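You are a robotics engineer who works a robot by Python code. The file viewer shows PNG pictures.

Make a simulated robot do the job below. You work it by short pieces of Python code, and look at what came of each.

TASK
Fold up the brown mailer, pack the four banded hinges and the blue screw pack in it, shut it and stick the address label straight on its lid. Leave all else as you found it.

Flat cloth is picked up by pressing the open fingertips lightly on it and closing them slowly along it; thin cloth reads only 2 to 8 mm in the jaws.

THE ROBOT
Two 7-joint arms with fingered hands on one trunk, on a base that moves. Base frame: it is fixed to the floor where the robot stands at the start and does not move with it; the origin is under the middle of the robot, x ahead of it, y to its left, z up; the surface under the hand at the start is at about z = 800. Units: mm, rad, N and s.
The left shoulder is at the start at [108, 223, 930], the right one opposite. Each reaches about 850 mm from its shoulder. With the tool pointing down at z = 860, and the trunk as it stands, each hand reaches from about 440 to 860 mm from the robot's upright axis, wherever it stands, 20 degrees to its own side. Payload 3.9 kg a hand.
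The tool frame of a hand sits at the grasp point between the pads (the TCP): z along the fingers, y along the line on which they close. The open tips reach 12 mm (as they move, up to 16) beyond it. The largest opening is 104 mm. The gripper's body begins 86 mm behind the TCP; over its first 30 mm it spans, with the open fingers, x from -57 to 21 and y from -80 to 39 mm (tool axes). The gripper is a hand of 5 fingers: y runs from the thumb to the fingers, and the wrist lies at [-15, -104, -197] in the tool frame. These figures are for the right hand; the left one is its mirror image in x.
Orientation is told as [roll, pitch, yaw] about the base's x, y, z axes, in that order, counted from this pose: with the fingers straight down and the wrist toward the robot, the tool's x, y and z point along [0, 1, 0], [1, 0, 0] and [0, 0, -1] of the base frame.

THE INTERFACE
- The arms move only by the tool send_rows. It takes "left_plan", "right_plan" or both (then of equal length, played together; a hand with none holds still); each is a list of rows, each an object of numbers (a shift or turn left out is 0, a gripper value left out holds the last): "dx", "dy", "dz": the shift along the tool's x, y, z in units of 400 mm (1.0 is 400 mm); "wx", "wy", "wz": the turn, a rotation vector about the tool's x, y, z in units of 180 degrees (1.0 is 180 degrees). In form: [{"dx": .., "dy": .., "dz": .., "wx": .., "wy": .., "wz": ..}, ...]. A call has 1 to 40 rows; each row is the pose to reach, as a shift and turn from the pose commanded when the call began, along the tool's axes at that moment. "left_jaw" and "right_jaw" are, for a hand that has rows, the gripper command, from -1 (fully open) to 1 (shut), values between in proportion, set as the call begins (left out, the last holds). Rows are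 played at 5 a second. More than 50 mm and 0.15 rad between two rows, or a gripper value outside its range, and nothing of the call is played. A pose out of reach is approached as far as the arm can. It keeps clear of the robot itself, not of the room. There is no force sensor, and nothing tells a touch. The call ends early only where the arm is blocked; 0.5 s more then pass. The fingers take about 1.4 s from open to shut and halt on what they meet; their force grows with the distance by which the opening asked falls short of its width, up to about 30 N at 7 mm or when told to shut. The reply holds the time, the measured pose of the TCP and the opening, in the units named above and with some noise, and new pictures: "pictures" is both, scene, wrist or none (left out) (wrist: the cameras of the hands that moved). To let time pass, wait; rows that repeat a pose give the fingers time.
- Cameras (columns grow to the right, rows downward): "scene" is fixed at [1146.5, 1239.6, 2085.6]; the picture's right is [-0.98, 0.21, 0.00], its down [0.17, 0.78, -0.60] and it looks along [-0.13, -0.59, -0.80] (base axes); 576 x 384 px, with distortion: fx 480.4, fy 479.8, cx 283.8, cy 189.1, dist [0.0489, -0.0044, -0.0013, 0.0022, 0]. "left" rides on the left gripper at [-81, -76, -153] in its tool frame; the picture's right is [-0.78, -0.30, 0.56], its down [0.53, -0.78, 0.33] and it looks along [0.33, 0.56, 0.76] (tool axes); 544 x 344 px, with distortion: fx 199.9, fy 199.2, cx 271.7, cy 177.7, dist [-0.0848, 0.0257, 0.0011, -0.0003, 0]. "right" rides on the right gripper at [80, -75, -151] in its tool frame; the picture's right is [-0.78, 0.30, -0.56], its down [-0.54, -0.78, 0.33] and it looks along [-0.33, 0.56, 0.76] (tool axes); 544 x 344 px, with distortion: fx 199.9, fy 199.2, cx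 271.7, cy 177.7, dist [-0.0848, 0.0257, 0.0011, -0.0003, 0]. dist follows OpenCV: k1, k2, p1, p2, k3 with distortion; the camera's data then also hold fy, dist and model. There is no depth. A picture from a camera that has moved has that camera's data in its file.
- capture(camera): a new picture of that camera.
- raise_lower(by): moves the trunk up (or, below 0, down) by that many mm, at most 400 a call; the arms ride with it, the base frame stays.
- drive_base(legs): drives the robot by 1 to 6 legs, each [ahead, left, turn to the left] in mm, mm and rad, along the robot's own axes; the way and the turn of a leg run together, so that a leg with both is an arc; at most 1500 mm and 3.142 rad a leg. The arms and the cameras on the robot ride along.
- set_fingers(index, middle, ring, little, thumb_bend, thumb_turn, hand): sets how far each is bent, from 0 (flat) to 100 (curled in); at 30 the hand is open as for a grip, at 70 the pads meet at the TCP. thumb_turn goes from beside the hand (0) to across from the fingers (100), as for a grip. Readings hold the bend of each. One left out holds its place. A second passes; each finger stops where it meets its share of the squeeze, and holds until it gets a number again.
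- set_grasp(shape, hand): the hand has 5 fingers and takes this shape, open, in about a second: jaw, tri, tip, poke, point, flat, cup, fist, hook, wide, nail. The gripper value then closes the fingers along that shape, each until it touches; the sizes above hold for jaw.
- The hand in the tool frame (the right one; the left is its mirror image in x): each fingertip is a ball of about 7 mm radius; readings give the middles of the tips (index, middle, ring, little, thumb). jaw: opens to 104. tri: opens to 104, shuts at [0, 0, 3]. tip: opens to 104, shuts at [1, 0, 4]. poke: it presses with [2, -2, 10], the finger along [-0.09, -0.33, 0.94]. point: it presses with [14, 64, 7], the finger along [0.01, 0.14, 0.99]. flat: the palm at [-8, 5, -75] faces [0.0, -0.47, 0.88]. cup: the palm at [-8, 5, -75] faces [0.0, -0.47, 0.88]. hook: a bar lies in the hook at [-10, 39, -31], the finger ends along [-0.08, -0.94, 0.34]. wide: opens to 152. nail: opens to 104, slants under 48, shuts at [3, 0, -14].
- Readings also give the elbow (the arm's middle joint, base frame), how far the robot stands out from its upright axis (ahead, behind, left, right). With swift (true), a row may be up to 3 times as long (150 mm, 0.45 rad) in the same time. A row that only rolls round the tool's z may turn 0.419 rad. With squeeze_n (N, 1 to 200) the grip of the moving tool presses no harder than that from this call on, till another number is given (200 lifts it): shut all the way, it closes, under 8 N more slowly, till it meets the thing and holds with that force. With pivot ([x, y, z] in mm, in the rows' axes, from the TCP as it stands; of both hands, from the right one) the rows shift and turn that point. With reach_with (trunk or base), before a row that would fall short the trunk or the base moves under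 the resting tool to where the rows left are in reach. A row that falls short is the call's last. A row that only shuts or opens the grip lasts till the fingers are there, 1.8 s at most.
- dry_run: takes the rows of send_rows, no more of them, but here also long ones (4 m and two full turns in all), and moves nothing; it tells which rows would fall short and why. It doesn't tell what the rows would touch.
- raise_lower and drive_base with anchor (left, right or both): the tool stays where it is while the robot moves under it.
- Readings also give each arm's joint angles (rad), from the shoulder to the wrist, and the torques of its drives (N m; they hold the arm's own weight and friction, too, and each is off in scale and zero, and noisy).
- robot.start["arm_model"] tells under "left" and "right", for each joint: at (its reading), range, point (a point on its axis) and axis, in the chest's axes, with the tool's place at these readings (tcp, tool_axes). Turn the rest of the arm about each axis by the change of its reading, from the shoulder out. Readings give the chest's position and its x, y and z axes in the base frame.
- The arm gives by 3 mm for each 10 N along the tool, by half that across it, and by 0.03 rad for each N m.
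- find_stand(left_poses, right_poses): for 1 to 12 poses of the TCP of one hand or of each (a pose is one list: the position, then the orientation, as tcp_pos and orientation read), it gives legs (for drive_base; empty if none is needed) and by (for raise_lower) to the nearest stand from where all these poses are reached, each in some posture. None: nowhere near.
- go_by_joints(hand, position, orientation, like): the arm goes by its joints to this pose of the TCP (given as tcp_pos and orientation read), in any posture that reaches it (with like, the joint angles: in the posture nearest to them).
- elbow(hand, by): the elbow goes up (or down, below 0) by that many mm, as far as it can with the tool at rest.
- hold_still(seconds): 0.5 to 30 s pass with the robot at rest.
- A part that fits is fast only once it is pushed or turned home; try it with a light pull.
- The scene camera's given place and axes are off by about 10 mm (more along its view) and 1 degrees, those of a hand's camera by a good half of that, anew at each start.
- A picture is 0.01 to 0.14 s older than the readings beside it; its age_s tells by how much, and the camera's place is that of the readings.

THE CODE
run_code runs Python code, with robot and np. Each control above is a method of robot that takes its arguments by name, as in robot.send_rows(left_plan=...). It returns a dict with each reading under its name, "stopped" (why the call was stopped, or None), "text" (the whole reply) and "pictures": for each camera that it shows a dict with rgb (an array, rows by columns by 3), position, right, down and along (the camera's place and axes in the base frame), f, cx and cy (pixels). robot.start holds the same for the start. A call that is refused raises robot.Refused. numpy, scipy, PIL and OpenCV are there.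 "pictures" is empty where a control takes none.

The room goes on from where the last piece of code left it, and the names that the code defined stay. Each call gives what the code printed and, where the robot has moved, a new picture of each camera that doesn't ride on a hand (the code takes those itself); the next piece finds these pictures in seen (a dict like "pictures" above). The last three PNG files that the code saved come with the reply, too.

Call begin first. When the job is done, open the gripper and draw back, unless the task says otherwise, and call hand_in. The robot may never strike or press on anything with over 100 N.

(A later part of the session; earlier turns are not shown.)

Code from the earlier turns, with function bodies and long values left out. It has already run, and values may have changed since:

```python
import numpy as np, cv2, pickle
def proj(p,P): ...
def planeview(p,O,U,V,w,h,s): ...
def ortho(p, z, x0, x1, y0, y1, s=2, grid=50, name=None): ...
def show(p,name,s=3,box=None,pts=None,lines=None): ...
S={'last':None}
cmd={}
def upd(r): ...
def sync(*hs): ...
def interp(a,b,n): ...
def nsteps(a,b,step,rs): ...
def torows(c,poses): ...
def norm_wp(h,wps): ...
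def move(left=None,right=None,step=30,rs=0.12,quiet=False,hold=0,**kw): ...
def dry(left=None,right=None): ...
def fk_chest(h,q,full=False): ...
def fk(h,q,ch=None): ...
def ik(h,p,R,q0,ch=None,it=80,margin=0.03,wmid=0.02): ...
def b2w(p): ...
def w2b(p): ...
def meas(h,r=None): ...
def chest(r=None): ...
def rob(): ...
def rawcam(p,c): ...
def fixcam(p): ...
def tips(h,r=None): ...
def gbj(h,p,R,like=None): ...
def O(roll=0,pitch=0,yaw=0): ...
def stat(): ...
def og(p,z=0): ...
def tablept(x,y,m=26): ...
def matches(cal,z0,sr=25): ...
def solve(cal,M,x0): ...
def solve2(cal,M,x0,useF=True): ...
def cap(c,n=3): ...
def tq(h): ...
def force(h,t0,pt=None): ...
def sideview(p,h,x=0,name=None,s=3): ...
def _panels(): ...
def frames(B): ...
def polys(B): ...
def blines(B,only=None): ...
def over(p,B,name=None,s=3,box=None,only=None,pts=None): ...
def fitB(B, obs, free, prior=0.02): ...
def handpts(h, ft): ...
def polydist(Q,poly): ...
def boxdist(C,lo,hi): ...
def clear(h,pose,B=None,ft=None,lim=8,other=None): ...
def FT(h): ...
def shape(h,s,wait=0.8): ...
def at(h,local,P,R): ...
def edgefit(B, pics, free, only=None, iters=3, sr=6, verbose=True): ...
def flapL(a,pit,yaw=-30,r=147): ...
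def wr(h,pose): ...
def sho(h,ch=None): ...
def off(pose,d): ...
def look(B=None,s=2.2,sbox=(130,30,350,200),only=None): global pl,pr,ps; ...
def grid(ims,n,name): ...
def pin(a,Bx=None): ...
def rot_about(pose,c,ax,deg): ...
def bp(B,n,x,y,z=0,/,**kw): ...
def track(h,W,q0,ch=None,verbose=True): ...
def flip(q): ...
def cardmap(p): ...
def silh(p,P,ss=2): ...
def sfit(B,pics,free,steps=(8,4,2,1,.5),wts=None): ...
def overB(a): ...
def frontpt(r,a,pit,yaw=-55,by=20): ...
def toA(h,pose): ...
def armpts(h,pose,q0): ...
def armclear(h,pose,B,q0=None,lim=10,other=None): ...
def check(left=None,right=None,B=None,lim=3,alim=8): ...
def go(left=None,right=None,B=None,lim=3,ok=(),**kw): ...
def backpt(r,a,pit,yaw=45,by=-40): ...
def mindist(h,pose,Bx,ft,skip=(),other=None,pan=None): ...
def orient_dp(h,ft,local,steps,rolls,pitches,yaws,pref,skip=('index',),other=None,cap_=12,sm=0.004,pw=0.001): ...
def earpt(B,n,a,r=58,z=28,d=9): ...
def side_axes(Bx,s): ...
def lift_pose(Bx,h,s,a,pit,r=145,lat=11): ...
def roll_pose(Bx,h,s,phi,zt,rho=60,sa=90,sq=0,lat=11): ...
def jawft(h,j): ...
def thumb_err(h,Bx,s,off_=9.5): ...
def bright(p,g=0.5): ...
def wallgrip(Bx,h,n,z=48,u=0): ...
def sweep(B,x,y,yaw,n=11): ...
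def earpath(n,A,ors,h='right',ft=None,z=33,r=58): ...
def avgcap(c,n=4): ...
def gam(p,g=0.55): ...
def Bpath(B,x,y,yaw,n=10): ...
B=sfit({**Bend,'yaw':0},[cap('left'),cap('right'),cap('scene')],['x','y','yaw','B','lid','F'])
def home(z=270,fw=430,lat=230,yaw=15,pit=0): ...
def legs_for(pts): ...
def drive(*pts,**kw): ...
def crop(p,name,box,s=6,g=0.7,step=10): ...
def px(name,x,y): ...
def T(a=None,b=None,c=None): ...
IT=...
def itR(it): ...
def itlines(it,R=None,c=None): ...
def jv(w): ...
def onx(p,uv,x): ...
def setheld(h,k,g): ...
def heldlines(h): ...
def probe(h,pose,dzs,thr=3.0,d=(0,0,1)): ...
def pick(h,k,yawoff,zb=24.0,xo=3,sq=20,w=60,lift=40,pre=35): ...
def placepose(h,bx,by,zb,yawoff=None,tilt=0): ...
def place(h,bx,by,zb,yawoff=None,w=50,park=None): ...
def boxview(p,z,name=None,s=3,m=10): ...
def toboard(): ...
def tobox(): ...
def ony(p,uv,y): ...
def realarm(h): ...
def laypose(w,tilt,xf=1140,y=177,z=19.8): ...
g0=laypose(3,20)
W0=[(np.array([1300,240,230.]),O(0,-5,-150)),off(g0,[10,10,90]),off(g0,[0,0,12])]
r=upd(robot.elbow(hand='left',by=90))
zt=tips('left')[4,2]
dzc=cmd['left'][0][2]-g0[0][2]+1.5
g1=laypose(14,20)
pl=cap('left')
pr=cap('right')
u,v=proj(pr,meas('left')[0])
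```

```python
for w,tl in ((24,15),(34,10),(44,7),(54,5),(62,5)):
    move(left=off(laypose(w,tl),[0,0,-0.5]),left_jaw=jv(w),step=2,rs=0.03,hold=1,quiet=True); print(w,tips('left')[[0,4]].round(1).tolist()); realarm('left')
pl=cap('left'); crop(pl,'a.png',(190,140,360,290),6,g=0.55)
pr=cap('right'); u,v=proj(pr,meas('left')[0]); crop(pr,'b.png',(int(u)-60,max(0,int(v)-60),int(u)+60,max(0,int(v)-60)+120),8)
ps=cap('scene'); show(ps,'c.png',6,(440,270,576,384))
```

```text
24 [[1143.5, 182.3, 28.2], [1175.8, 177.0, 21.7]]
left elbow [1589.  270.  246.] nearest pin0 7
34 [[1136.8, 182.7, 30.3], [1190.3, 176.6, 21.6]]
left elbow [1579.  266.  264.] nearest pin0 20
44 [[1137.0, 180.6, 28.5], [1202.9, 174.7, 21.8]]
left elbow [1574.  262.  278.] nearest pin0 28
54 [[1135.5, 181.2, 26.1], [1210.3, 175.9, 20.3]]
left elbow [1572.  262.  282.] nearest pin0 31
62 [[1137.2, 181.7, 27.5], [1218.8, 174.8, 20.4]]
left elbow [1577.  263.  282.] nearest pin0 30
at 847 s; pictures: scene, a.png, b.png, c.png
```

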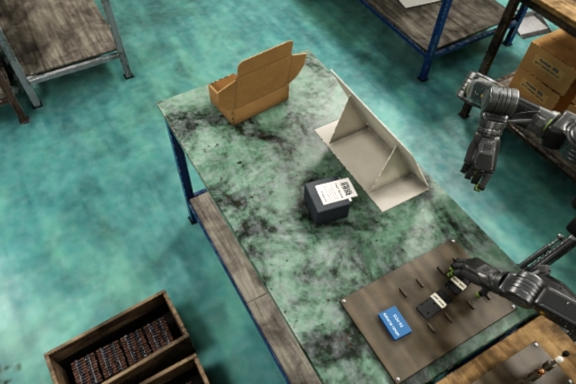

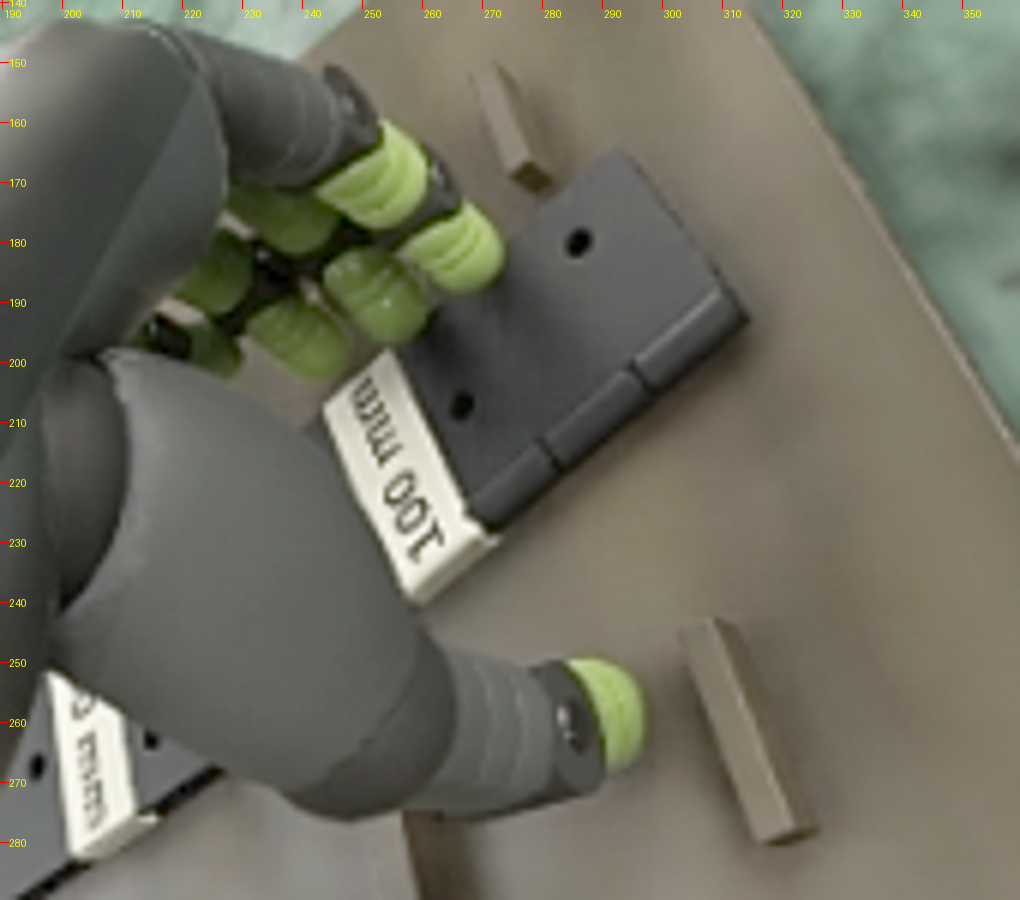

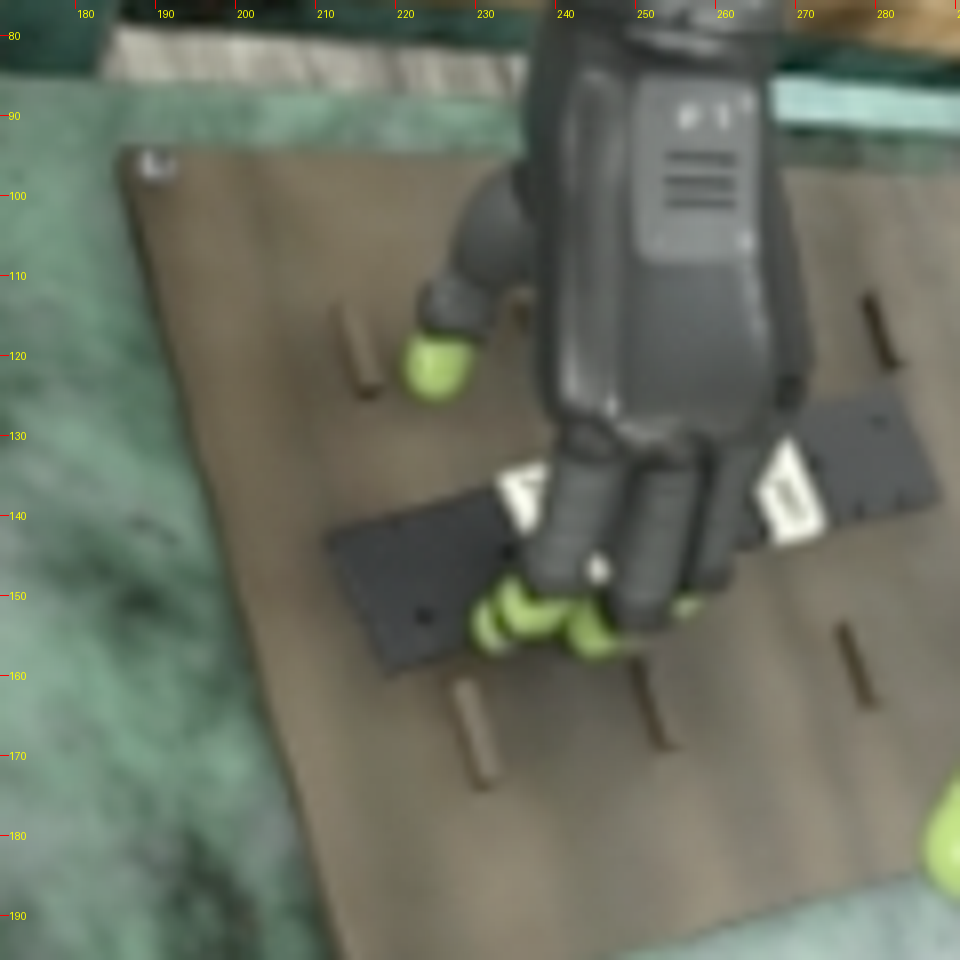

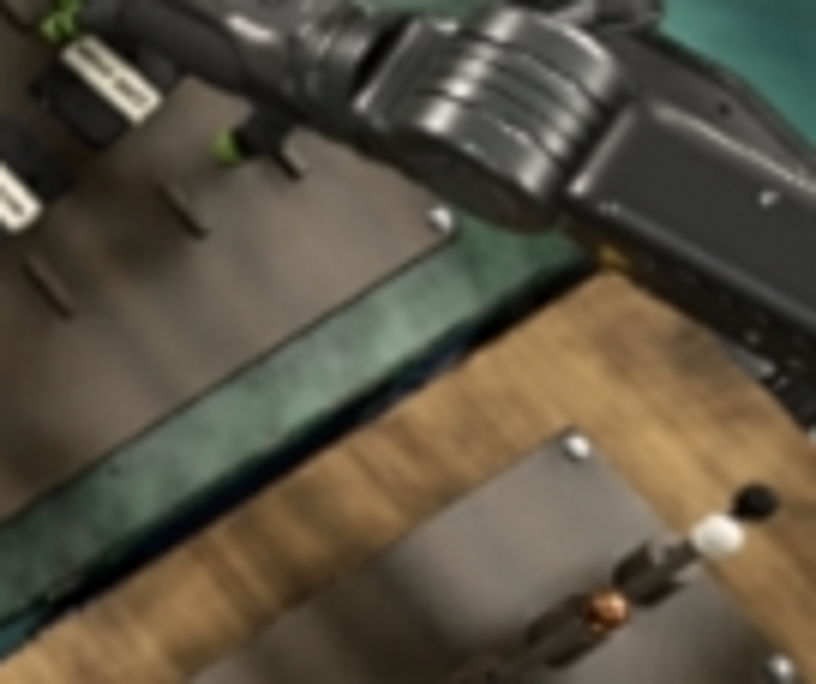

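```python
go(left=[off(cmd['left'],[0,5,60]),(np.array([1290,230,170.]),O(0,8,-145))],B=None,step=20); realarm('left')
go(right=(np.array([1040,170,140.]),O(0,8,-30)),B=B); realarm('right')
pl=avgcap('left',3);pr=avgcap('right',3)
ortho(gam(pl,.6),20.5,1080,1260,-20,240,s=4,grid=10,name='a.png'); ortho(gam(pr,.6),20.5,1080,1260,-20,240,s=4,grid=10,name='b.png')
```

```text
left at [1289.1  229.9  170.4] err [-0.9 -0.1  0.4] rot 0.002 w 64.2 t 849.5
left elbow [1648.  332.  450.] nearest pin1 185
right at [1040.6  170.   140.6] err [ 0.6 -0.   0.6] rot 0.004 w 49.8 t 851.2
right elbow [792. 412. 226.] nearest stand 49
at 851 s; pictures: scene, a.png, b.png
```

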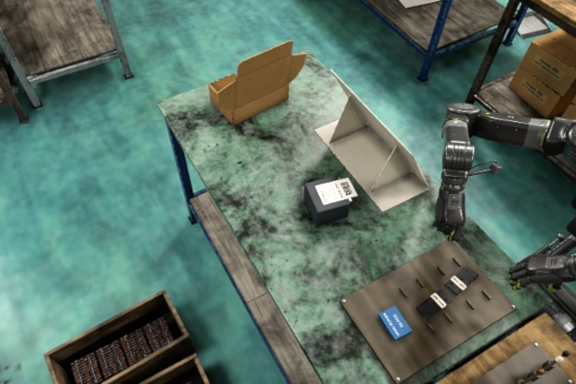

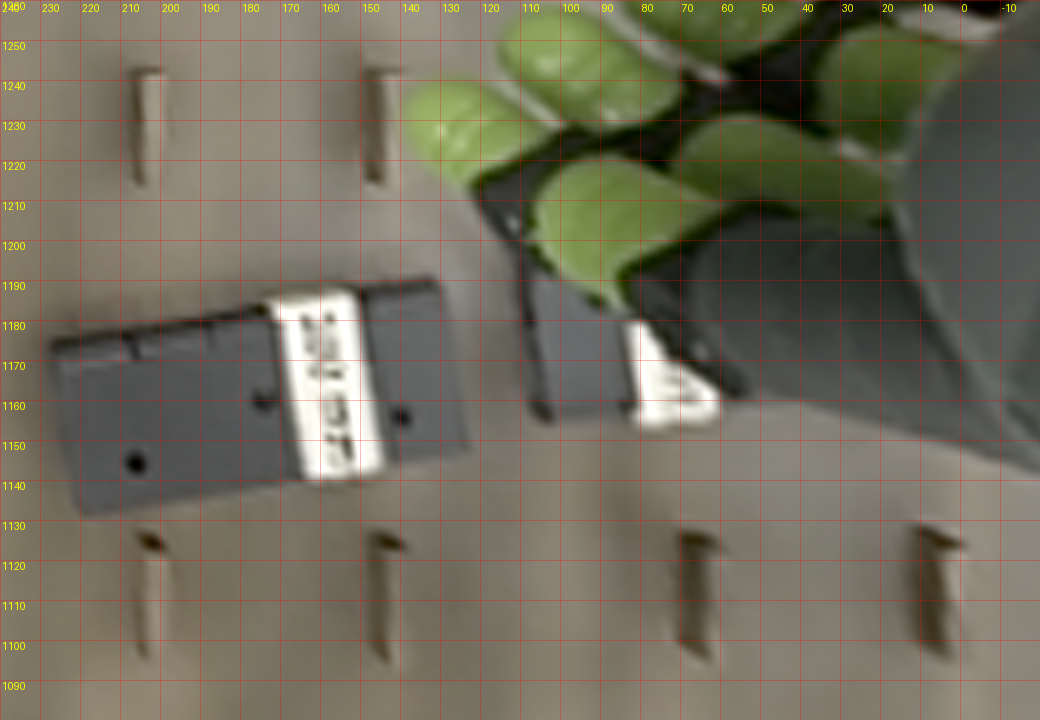

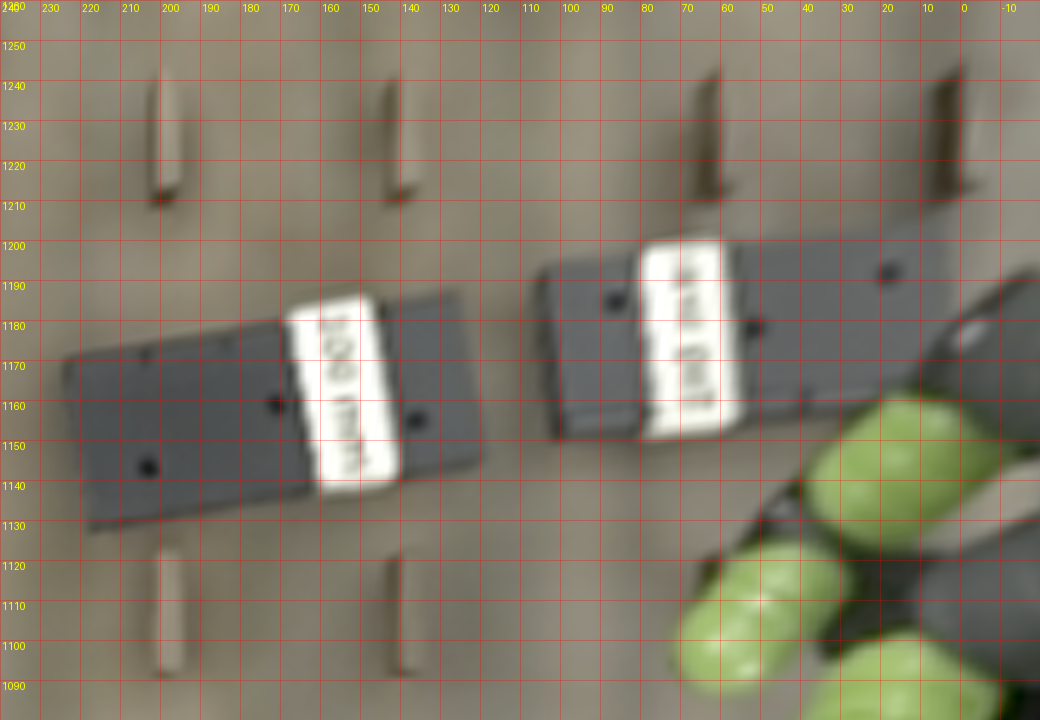

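```python
IT['K1'].update(c=[1159,172,16.5],yaw=9.5); IT['K2'].update(c=[1178,52,16.5],yaw=5.4)
r=upd(robot.elbow(hand='right',by=100)); print(r['stopped']); realarm('right')
go(left=(np.array([1360,270,190.]),O(0,8,-140)),B=B)
def nailpose(P,yaw,m=None):
    m=FT('right')[[0,4]].mean(0) if m is None else m
    return at('right',m,P,O(0,0,yaw))
def naildown(k,dy=0):
    it=IT[k]; move(right=(None,None),right_jaw=jv(49),hold=3,quiet=True)
    P=np.array(it['c'],float)+itR(it)@[0,dy,0]; P[2]=19
    g=nailpose(P,it['yaw'])
    go(right=[off(g,[0,0,45])],B=B); go(right=[off(g,[0,0,14])],step=8,hold=1); realarm('right')
    e=meas('right')[0]-cmd['right'][0]; g=off(g,-0.7*e*[1,1,0])
    dz=probe('right',g,[6,4,2.5,1,-0.5,-2,-3.5],thr=3.0)
    return g
g=naildown('K1')
pl=avgcap('left',2);pr=avgcap('right',2)
u,v=proj(pl,meas('right')[0]); show(gam(pl,.6),'a.png',7,(int(u)-60,int(v)-60,int(u)+60,int(v)+50),pts=tips('right')); show(gam(pr,.6),'b.png',5,(170,110,370,280),lines=itlines(IT['K1']),pts=tips('right'))
```

```text
None
right elbow [775. 431. 324.] nearest stand 67
left at [1358.4  270.7  191. ] err [-1.6  0.7  1. ] rot 0.005 w 64.2 t 854.0
right at [1160.9  171.3   51.6] err [ 1.1 -0.3  0.5] rot 0.001 w 49.8 t 857.1
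right at [1160.   171.3   20.2] err [ 0.1 -0.3  0.1] rot 0.003 w 49.8 t 858.4
right elbow [839. 346. 264.] nearest stand2 29
4 [1158.8  170.8    9. ] [0.4 0.3 0.2] [[1190.2, 177.5, 21.8], [1155.9, 161.0, 56.6], [1125.7, 164.9, 22.0]]
2.5 [1159.1  171.3    9.6] [0.1 0.7 0.6] [[1190.6, 178.0, 22.4], [1156.3, 161.6, 57.2], [1126.0, 165.4, 22.6]]
1 [1159.2  170.7    8.8] [0.2 0.1 0.7] [[1190.7, 177.4, 21.6], [1156.4, 160.9, 56.4], [1126.2, 164.8, 21.8]]
-0.5 [1160.   171.6    6.3] [-0.3  0.2  2.9] [[1191.5, 178.3, 19.1], [1157.2, 161.8, 53.9], [1128.6, 168.3, 19.8]]
-2 [1159.9  171.8    6. ] [ 0.3 -0.1  3.7] [[1191.3, 178.5, 18.8], [1157.1, 162.1, 53.6], [1128.4, 168.5, 19.5]]
at 863 s; pictures: scene, a.png, b.png
```

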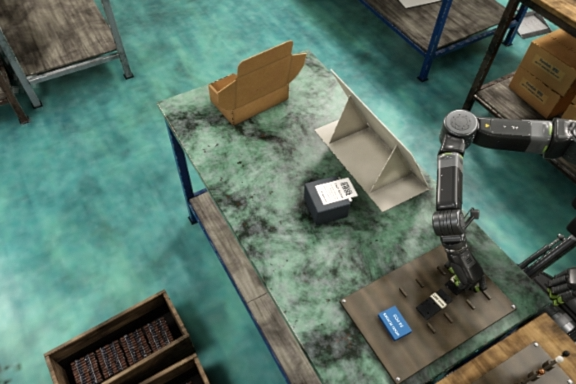

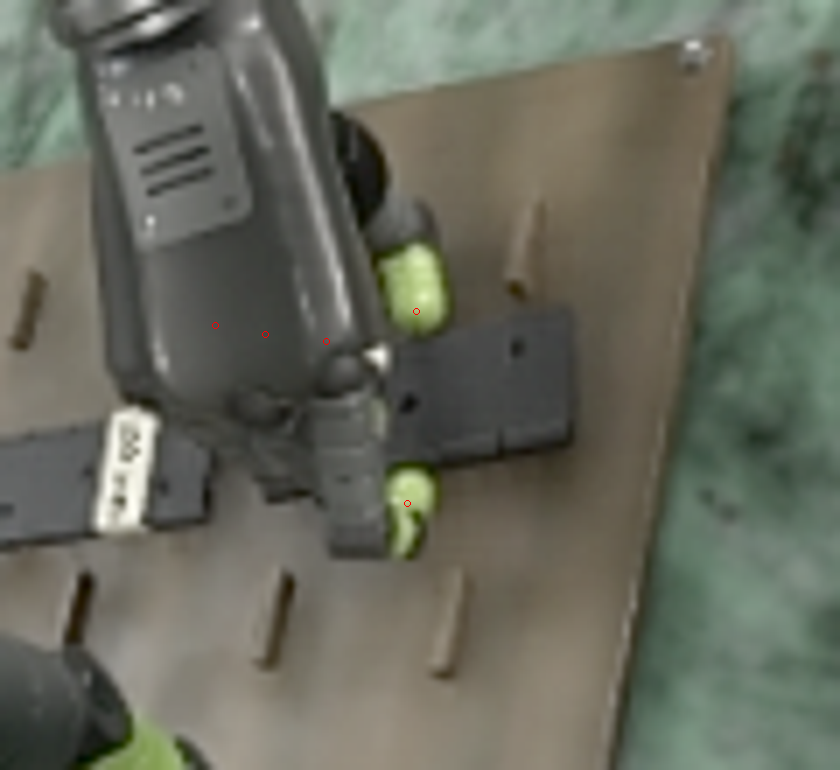

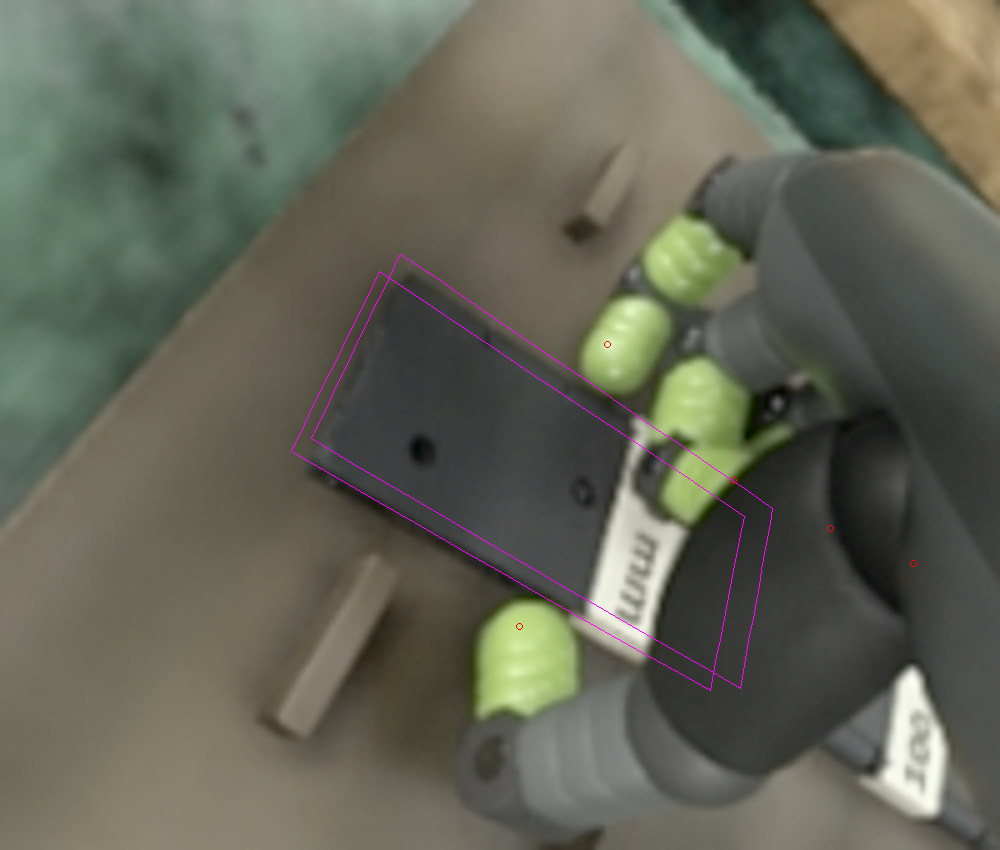

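```python
for yw in (0,-8,-15):
    gp=nailpose([1110,169,30],yw); print(yw,armclear('right',gp,B,lim=100)[1])
print(armclear('right',cmd['right'],B,lim=100)[1])
```

```text
0 {'stand:arm': 38, 'stand2:arm': 23, 'stand3:arm': 69}
-8 {'stand:arm': 44, 'stand2:arm': 28, 'stand3:arm': 71}
-15 {'stand:arm': 50, 'stand2:arm': 31, 'stand3:arm': 74}
{'stand:arm': 54, 'stand2:arm': 30, 'stand3:arm': 69}
at 863 s; pictures: none, as the robot has not moved
```

```python
def naillift(k,h=22):
    go(right=(None,None),right_jaw=1,squeeze_n=6,hold=6); print(tips('right')[[0,4]].round(1).tolist())
    g0=cmd['right']; setheld('right',k,(meas('right')[0],g0[1]))
    go(right=off(g0,[0,0,h]),step=5,hold=1); print(tips('right')[[0,4]].round(1).tolist())
def nview():
    global pl,pr
    pl=avgcap('left',2);pr=avgcap('right',2)
    u,v=proj(pl,meas('right')[0]); show(gam(pl,.6),'a.png',7,(int(u)-60,int(v)-60,int(u)+60,int(v)+50),lines=heldlines('right')); show(gam(pr,.6),'b.png',5,(170,110,370,280),lines=heldlines('right'))
naillift('K1',26)
nview()
```

```text
right at [1160.1  171.6    5.8] err [ 0.4 -0.2  1.7] rot 0.003 w 40.9 t 864.8
[[1186.2, 178.2, 19.1], [1133.5, 167.7, 20.8]]
right at [1159.7  171.6   30.5] err [-0.  -0.2  0.4] rot 0.002 w 40.0 t 866.4
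[[1185.8, 178.2, 43.7], [1131.1, 167.6, 44.2]]
at 866 s; pictures: scene, a.png, b.png
```

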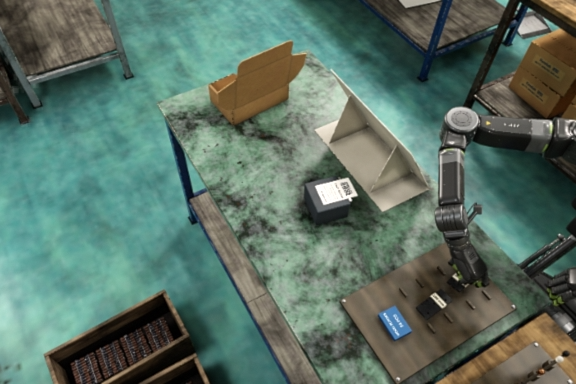

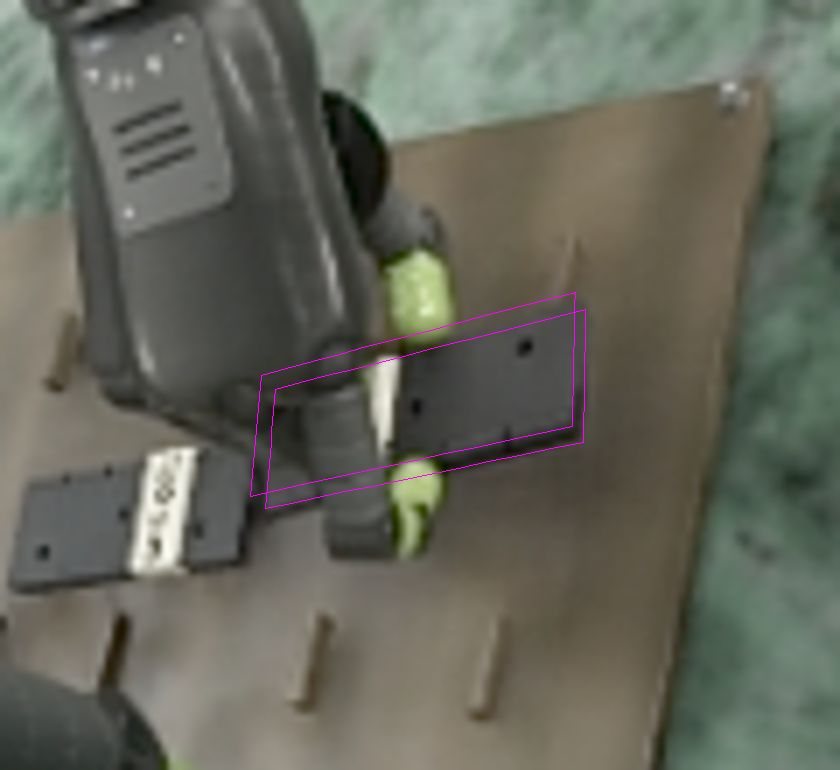

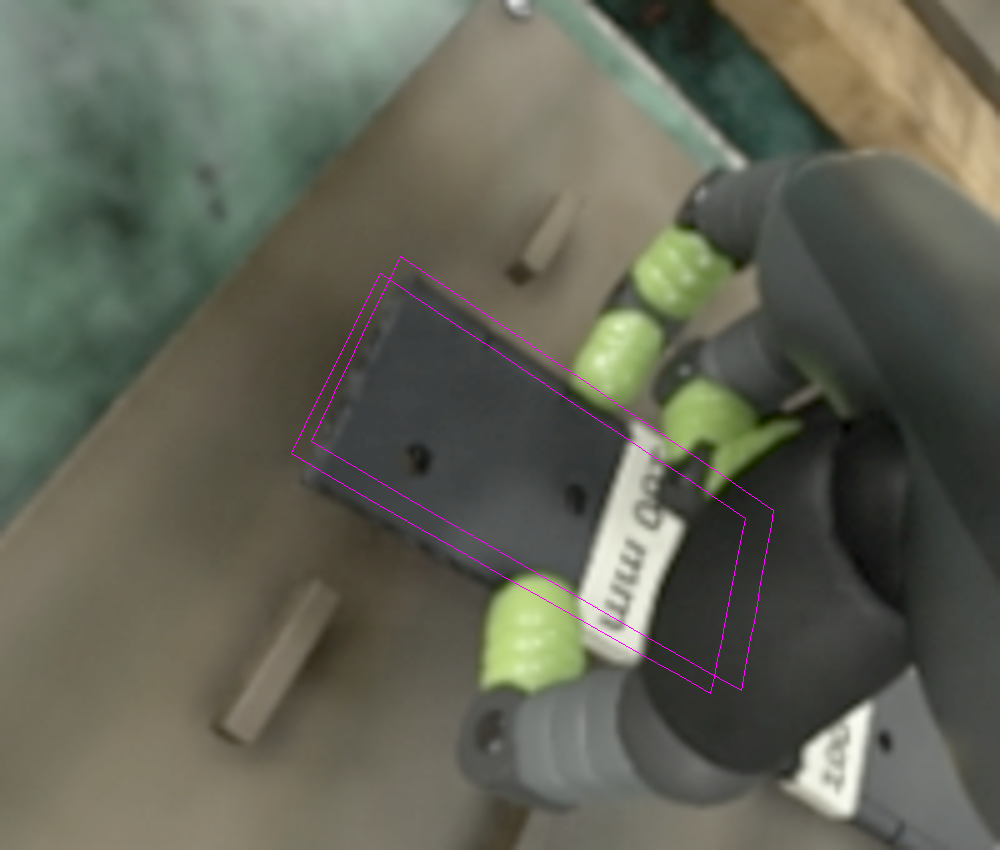

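```python
def nailset(k,x,y,yaw):
    g=nailpose([x,y,31.5],yaw)
    go(right=[off(g,[0,0,13])],step=5,rs=0.025,hold=1); realarm('right')
    probe('right',g,[5,3,1.5,0,-1.5,-3],thr=2.5)
    c=tips('right')[[0,4]].mean(0)
    go(right=(None,None),right_jaw=jv(52),hold=4)
    go(right=off(cmd['right'],[0,0,20]),step=6); go(right=off(cmd['right'],[0,0,40]),step=15)
    IT[k].update(c=[c[0],c[1],26],yaw=yaw)
nailset('K1',1109,169.5,-2)
pl=avgcap('left',2);pr=avgcap('right',2)
ortho(gam(pl,.6),30,1060,1200,90,250,s=4,grid=10,name='a.png'); show(gam(pr,.6),'b.png',5,(170,110,370,280),lines=itlines(IT['K1']))
```

```text
right at [1109.2  167.3   30.8] err [-0.8 -0.6 -0.3] rot 0.004 w 38.1 t 869.0
right elbow [804. 382. 270.] nearest stand2 23
3 [1108.9  168.    21.8] [-0.3  0.1  0.7] [[1135.8, 169.5, 35.0], [1106.8, 160.4, 81.2], [1081.4, 170.3, 36.6]]
1.5 [1109.4  165.9   20.7] [ 0.5 -0.2  1.1] [[1136.3, 167.3, 33.9], [1107.3, 158.3, 80.1], [1081.9, 168.2, 35.5]]
0 [1110.3  167.5   19.7] [ 0.9 -0.5  2.3] [[1137.2, 168.9, 32.8], [1108.4, 159.9, 79.1], [1082.7, 170.4, 34.2]]
-1.5 [1110.3  167.4   19.4] [-0.6  1.   4.8] [[1137.2, 168.8, 32.5], [1108.3, 159.8, 78.8], [1082.7, 170.3, 33.9]]
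right at [1109.3  167.5   16.7] err [-0.7 -0.4  0.2] rot 0.005 w 51.6 t 874.4
right at [1109.8  167.5   36.3] err [-0.2 -0.5 -0.3] rot 0.005 w 51.6 t 875.6
right at [1110.2  166.2   77.3] err [ 0.2 -1.7  0.7] rot 0.005 w 51.6 t 876.5
at 877 s; pictures: scene, a.png, b.png
```

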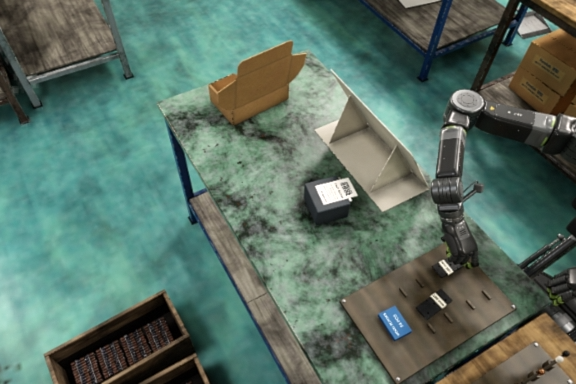

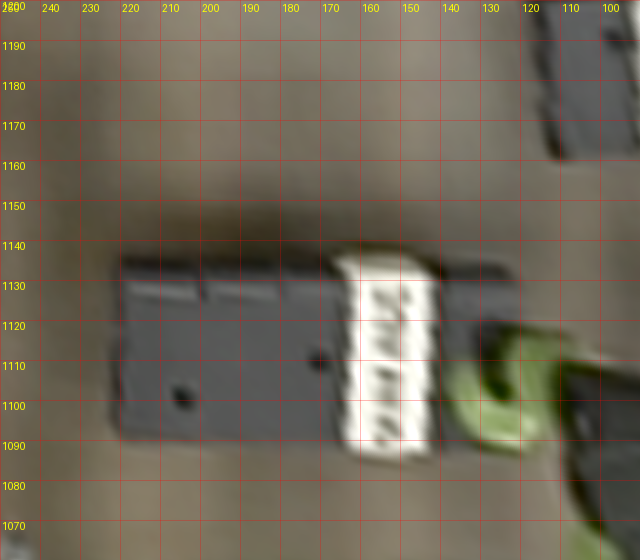

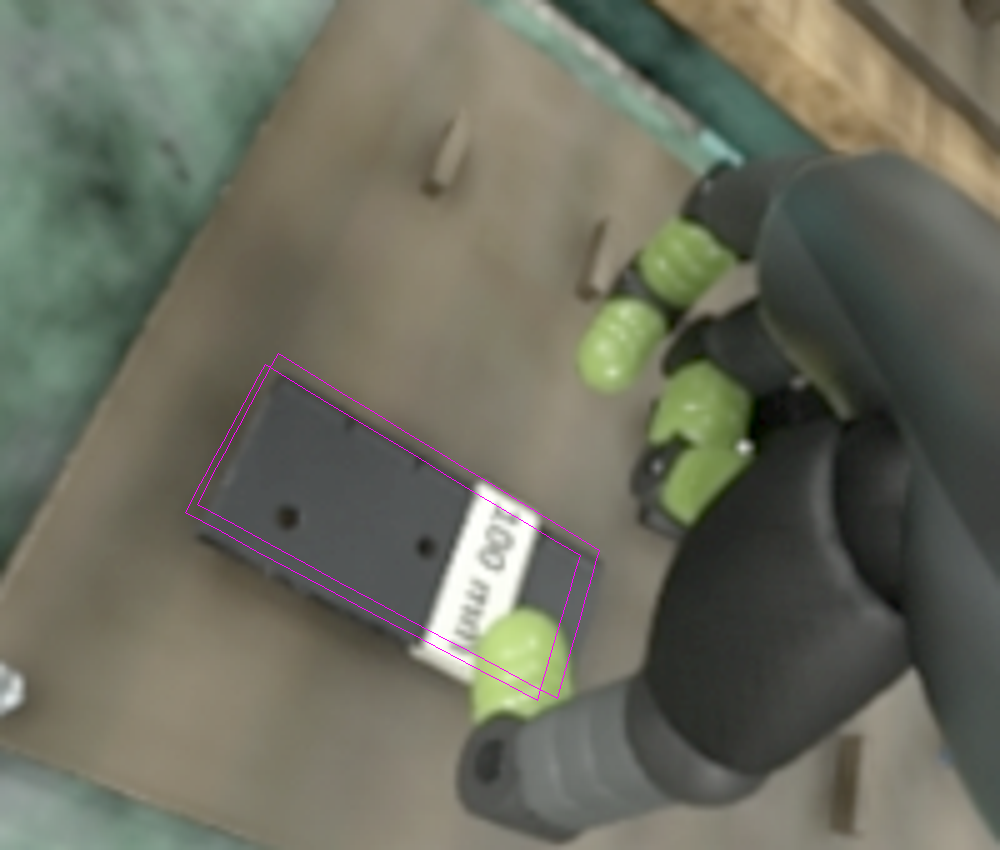

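```python
IT['K1'].update(c=[1108.5,168.5,26],yaw=-1.5)
g=naildown('K2',dy=27)
go(right=(None,None),right_jaw=1,squeeze_n=6,hold=6); print(tips('right')[[0,4]].round(1).tolist())
go(right=off(cmd['right'],[0,0,2.5]),step=2); go(right=off(cmd['right'],[-8,42,0]),step=4,hold=1)
go(right=(None,None),right_jaw=jv(52),hold=4)
go(right=off(cmd['right'],[0,0,15]),step=5); go(right=off(cmd['right'],[-10,-10,50]),step=15)
pl=avgcap('left',2);pr=avgcap('right',2)
ortho(gam(pl,.6),20.5,1110,1250,10,190,s=4,grid=10,name='a.png'); ortho(gam(pr,.6),20.5,1110,1250,10,190,s=4,grid=10,name='b.png')
```

```text
right at [1175.7   77.6   51.6] err [-0.1 -0.3  1.3] rot 0.004 w 48.6 t 879.1
right at [1176.    76.8   19.7] err [ 0.2 -1.1  0.4] rot 0.004 w 48.6 t 880.5
right elbow [898. 302. 260.] nearest stand2 36
4 [1175.4   78.3   10.2] [ 0.1 -0.2  0.3] [[1206.3, 82.3, 23.6], [1172.1, 71.3, 56.9], [1143.9, 76.3, 24.1]]
2.5 [1173.6   79.5    7.9] [ 0.2 -0.7  0.1] [[1204.5, 83.5, 21.3], [1170.3, 72.5, 54.6], [1142.1, 77.5, 21.8]]
1 [1176.5   77.9    6.6] [-0.4 -0.4  1.1] [[1207.4, 81.9, 20.0], [1173.1, 71.0, 53.3], [1144.9, 76.0, 20.5]]
-0.5 [1176.6   77.4    6.3] [ 0.4 -0.4  2.1] [[1207.5, 81.4, 19.8], [1173.2, 70.4, 53.0], [1145.1, 75.4, 20.1]]
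-2 [1176.3   77.5    6.3] [ 0.5 -0.9  4.9] [[1208.0, 81.3, 19.4], [1173.0, 70.7, 53.1], [1144.7, 75.6, 20.3]]
right at [1177.3   77.2    5.6] err [ 1.7 -1.5  2.3] rot 0.005 w 40.4 t 886.4
[[1203.6, 82.3, 20.0], [1148.5, 76.3, 20.7]]
right at [1175.3   77.6    5.3] err [-0.3 -1.1 -0.6] rot 0.004 w 40.5 t 887.1
right at [1167.   120.     6.3] err [-0.6 -0.7  0.4] rot 0.005 w 40.2 t 889.7
right at [1167.8  119.2    9.4] err [ 0.2 -1.4  3.5] rot 0.006 w 51.7 t 891.7
right at [1167.5  120.4   21. ] err [-0.1 -0.3  0.1] rot 0.002 w 52.0 t 892.8
right at [1157.1  109.4   71.7] err [-0.5 -1.3  0.9] rot 0.004 w 51.9 t 894.0
at 894 s; pictures: scene, a.png, b.png
```

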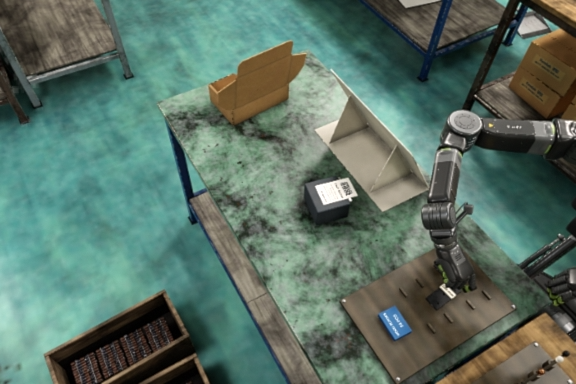

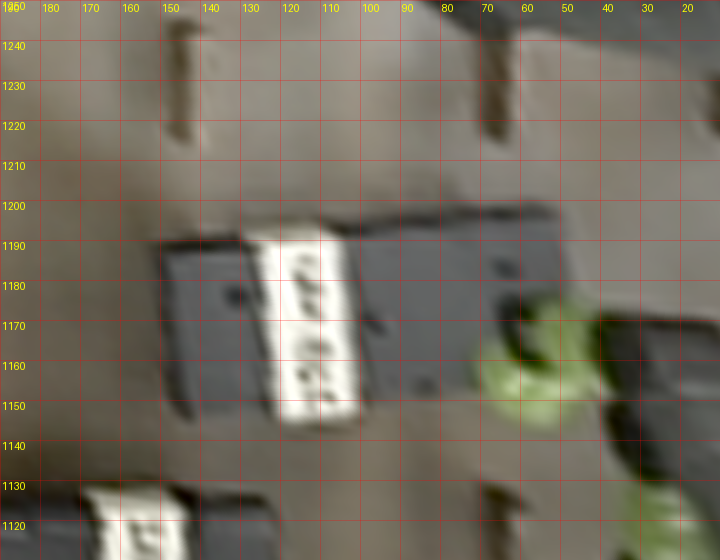

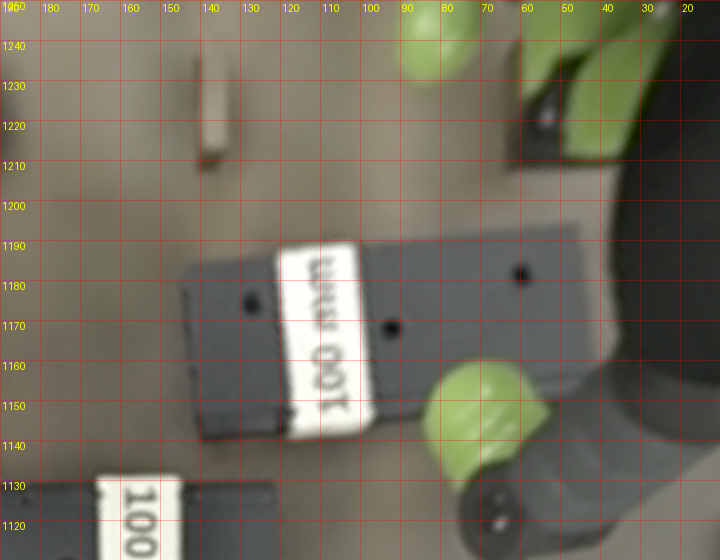

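```python
IT['K2'].update(c=[1168.5,92.7,16.5],yaw=5.7)
g=naildown('K2')
naillift('K2',26)
nview()
```

```text
right at [1169.2   90.5   50.4] err [-0.1 -1.  -0.5] rot 0.005 w 49.5 t 896.2
right at [1168.7   92.4   19. ] err [-0.5  0.9 -0.9] rot 0.006 w 49.5 t 897.3
right elbow [885. 310. 258.] nearest stand2 29
4 [1169.5   89.7    9.5] [ 0.5 -0.2 -0.7] [[1200.0, 93.9, 22.4], [1166.0, 80.7, 56.8], [1137.5, 88.1, 22.8]]
2.5 [1168.9   90.5    9.3] [ 0.4 -0.7 -1.9] [[1199.4, 94.8, 22.2], [1165.4, 81.5, 56.6], [1136.9, 88.9, 22.6]]
1 [1170.5   91.2    6.3] [-0.2 -0.1 -0. ] [[1201.1, 95.4, 19.2], [1167.1, 82.1, 53.6], [1138.6, 89.5, 19.6]]
-0.5 [1171.   91.    6.] [-0.   0.   1.1] [[1201.6, 95.3, 18.9], [1167.6, 82.0, 53.3], [1139.7, 89.0, 19.4]]
-2 [1169.6   89.9    6.9] [ 0.2 -1.1  2.4] [[1200.2, 94.1, 19.8], [1166.2, 80.9, 54.2], [1138.3, 87.9, 20.3]]
-3.5 [1170.5   89.7    6.6] [-0.2  2.4  5.4] [[1201.1, 94.0, 19.5], [1167.0, 80.8, 53.9], [1139.2, 87.7, 20.0]]
right at [1171.3   89.6    3.7] err [ 1.7 -1.2  1.3] rot 0.002 w 41.5 t 904.1
[[1197.2, 94.4, 18.0], [1142.8, 87.5, 18.2]]
right at [1170.    90.2   30.5] err [ 0.5 -0.6  2.1] rot 0.005 w 40.9 t 905.7
[[1196.2, 95.1, 43.9], [1141.5, 88.0, 45.1]]
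at 906 s; pictures: scene, a.png, b.png
```

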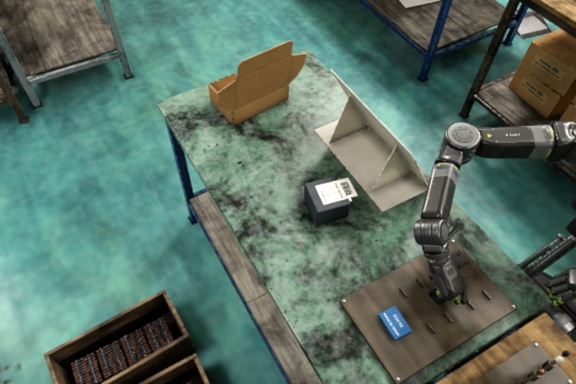

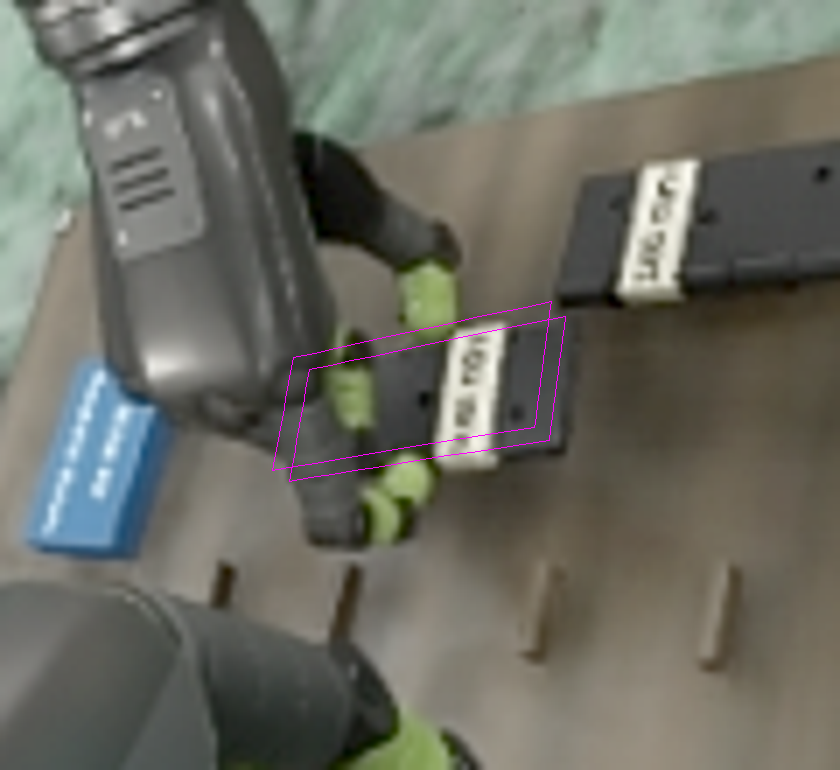

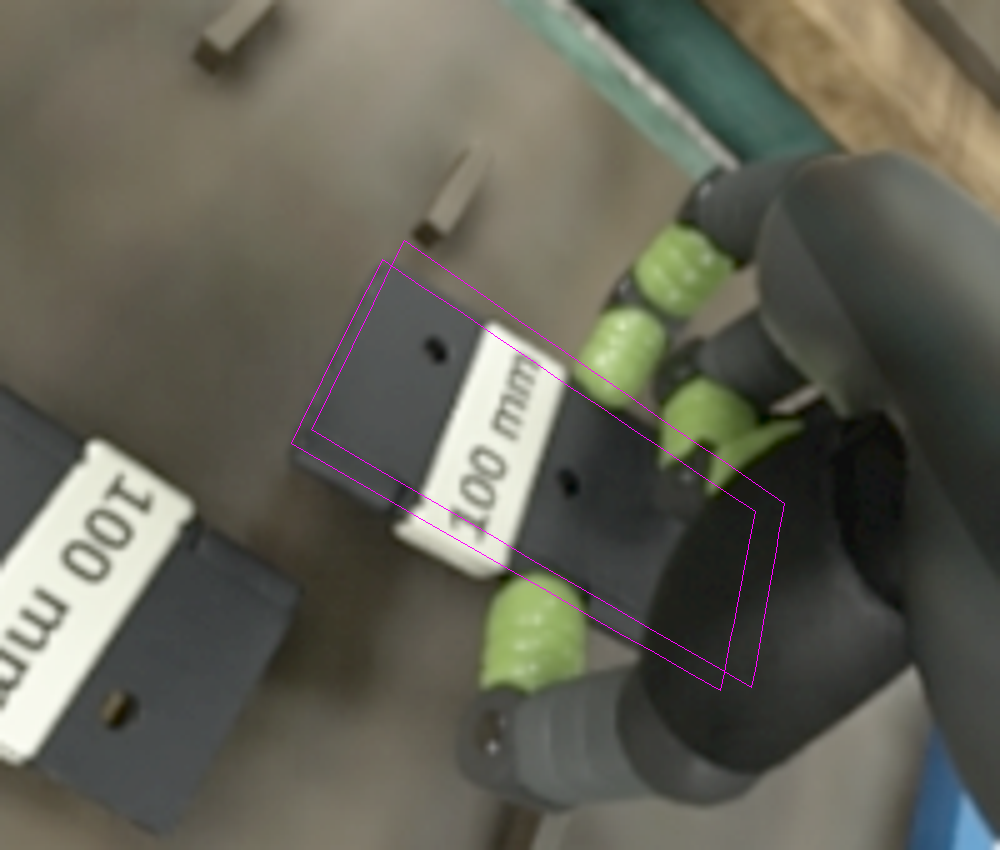

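```python
go(right=off(cmd['right'],[0,0,5]),step=4)
nailset('K2',1228.5,168.5,0)
shape('right','jaw'); move(right=(None,None),right_jaw=jv(60),hold=3,quiet=True)
pl=avgcap('left',2);pr=avgcap('right',2)
ortho(gam(pl,.6),30,1060,1280,90,250,s=4,grid=10,name='a.png'); ortho(gam(pr,.6),30,1060,1280,90,250,s=4,grid=10,name='b.png')
```

```text
right at [1170.2   90.5   31.7] err [ 0.7 -0.3 -1.7] rot 0.005 w 40.9 t 906.3
right at [1230.9  167.1   31.2] err [1.3 0.1 0.7] rot 0.006 w 3.8 t 910.9
right elbow [874. 317. 278.] nearest stand2 50
3 [1230.6  167.1   22.7] [-0.3 -1.3  0. ] [[1234.2, 171.9, 36.9], [1228.0, 159.5, 82.2], [1222.6, 169.2, 38.7]]
1.5 [1230.3  167.    22.4] [ 0.5 -0.6  1.8] [[1234.0, 171.8, 36.6], [1227.8, 159.3, 81.9], [1223.7, 170.0, 37.8]]
0 [1229.6  165.4   21.5] [-2.   1.1  4.7] [[1233.3, 170.2, 35.7], [1227.0, 157.8, 81.0], [1223.0, 168.4, 36.9]]
right at [1226.6  165.4   19.4] err [-3.  -1.6  1.9] rot 0.005 w 51.2 t 916.1
right at [1230.5  166.1   37.2] err [ 0.9 -0.9 -0.3] rot 0.001 w 52.7 t 917.5
right at [1229.9  167.2   78.6] err [0.3 0.2 1.1] rot 0.001 w 52.7 t 918.5
at 922 s; pictures: scene, a.png, b.png
```

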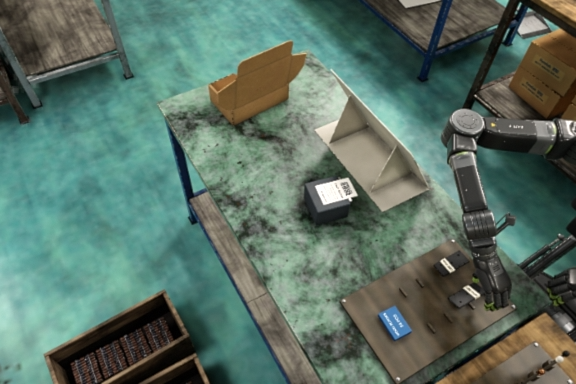

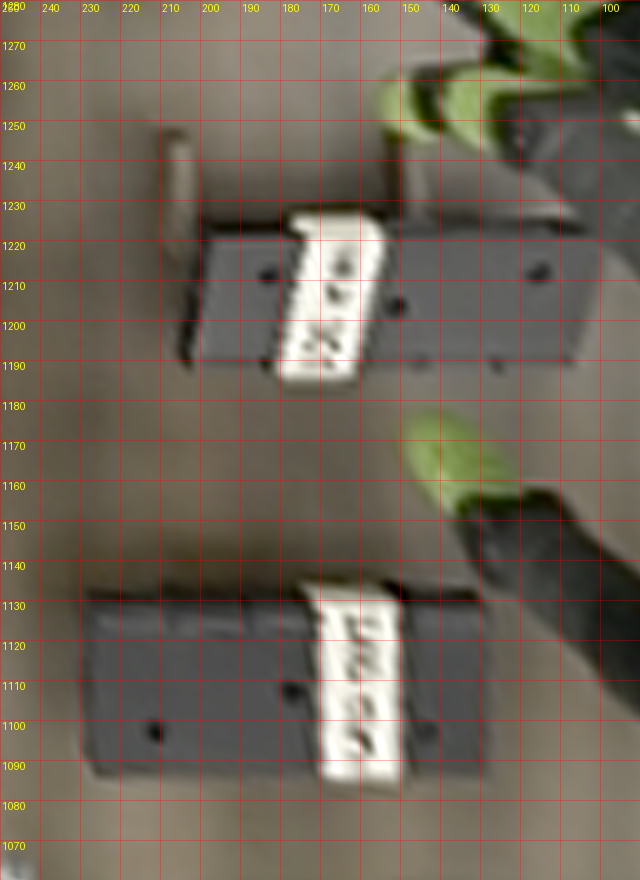

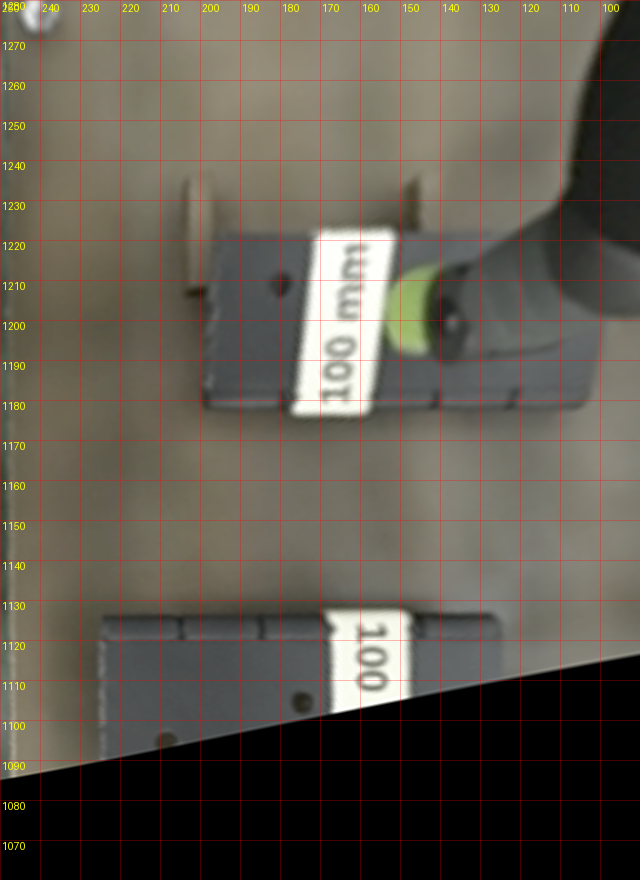

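```python
go(right=off(cmd['right'],[-55,-15,20]),step=15)
pl=avgcap('left',3);pr=avgcap('right',3)
u,v=proj(pl,[1165,160,25]); crop(pl,'a.png',(int(u)-55,int(v)-55,int(u)+55,int(v)+55),9,g=.55)
u,v=proj(pr,[1165,160,25]); crop(pr,'b.png',(int(u)-80,int(v)-90,int(u)+80,int(v)+90),5.5,g=.55)
```

```text
right at [1175.3  152.1   98.3] err [0.7 0.1 0.8] rot 0.002 w 60.1 t 923.4
at 923 s; pictures: scene, a.png, b.png
```

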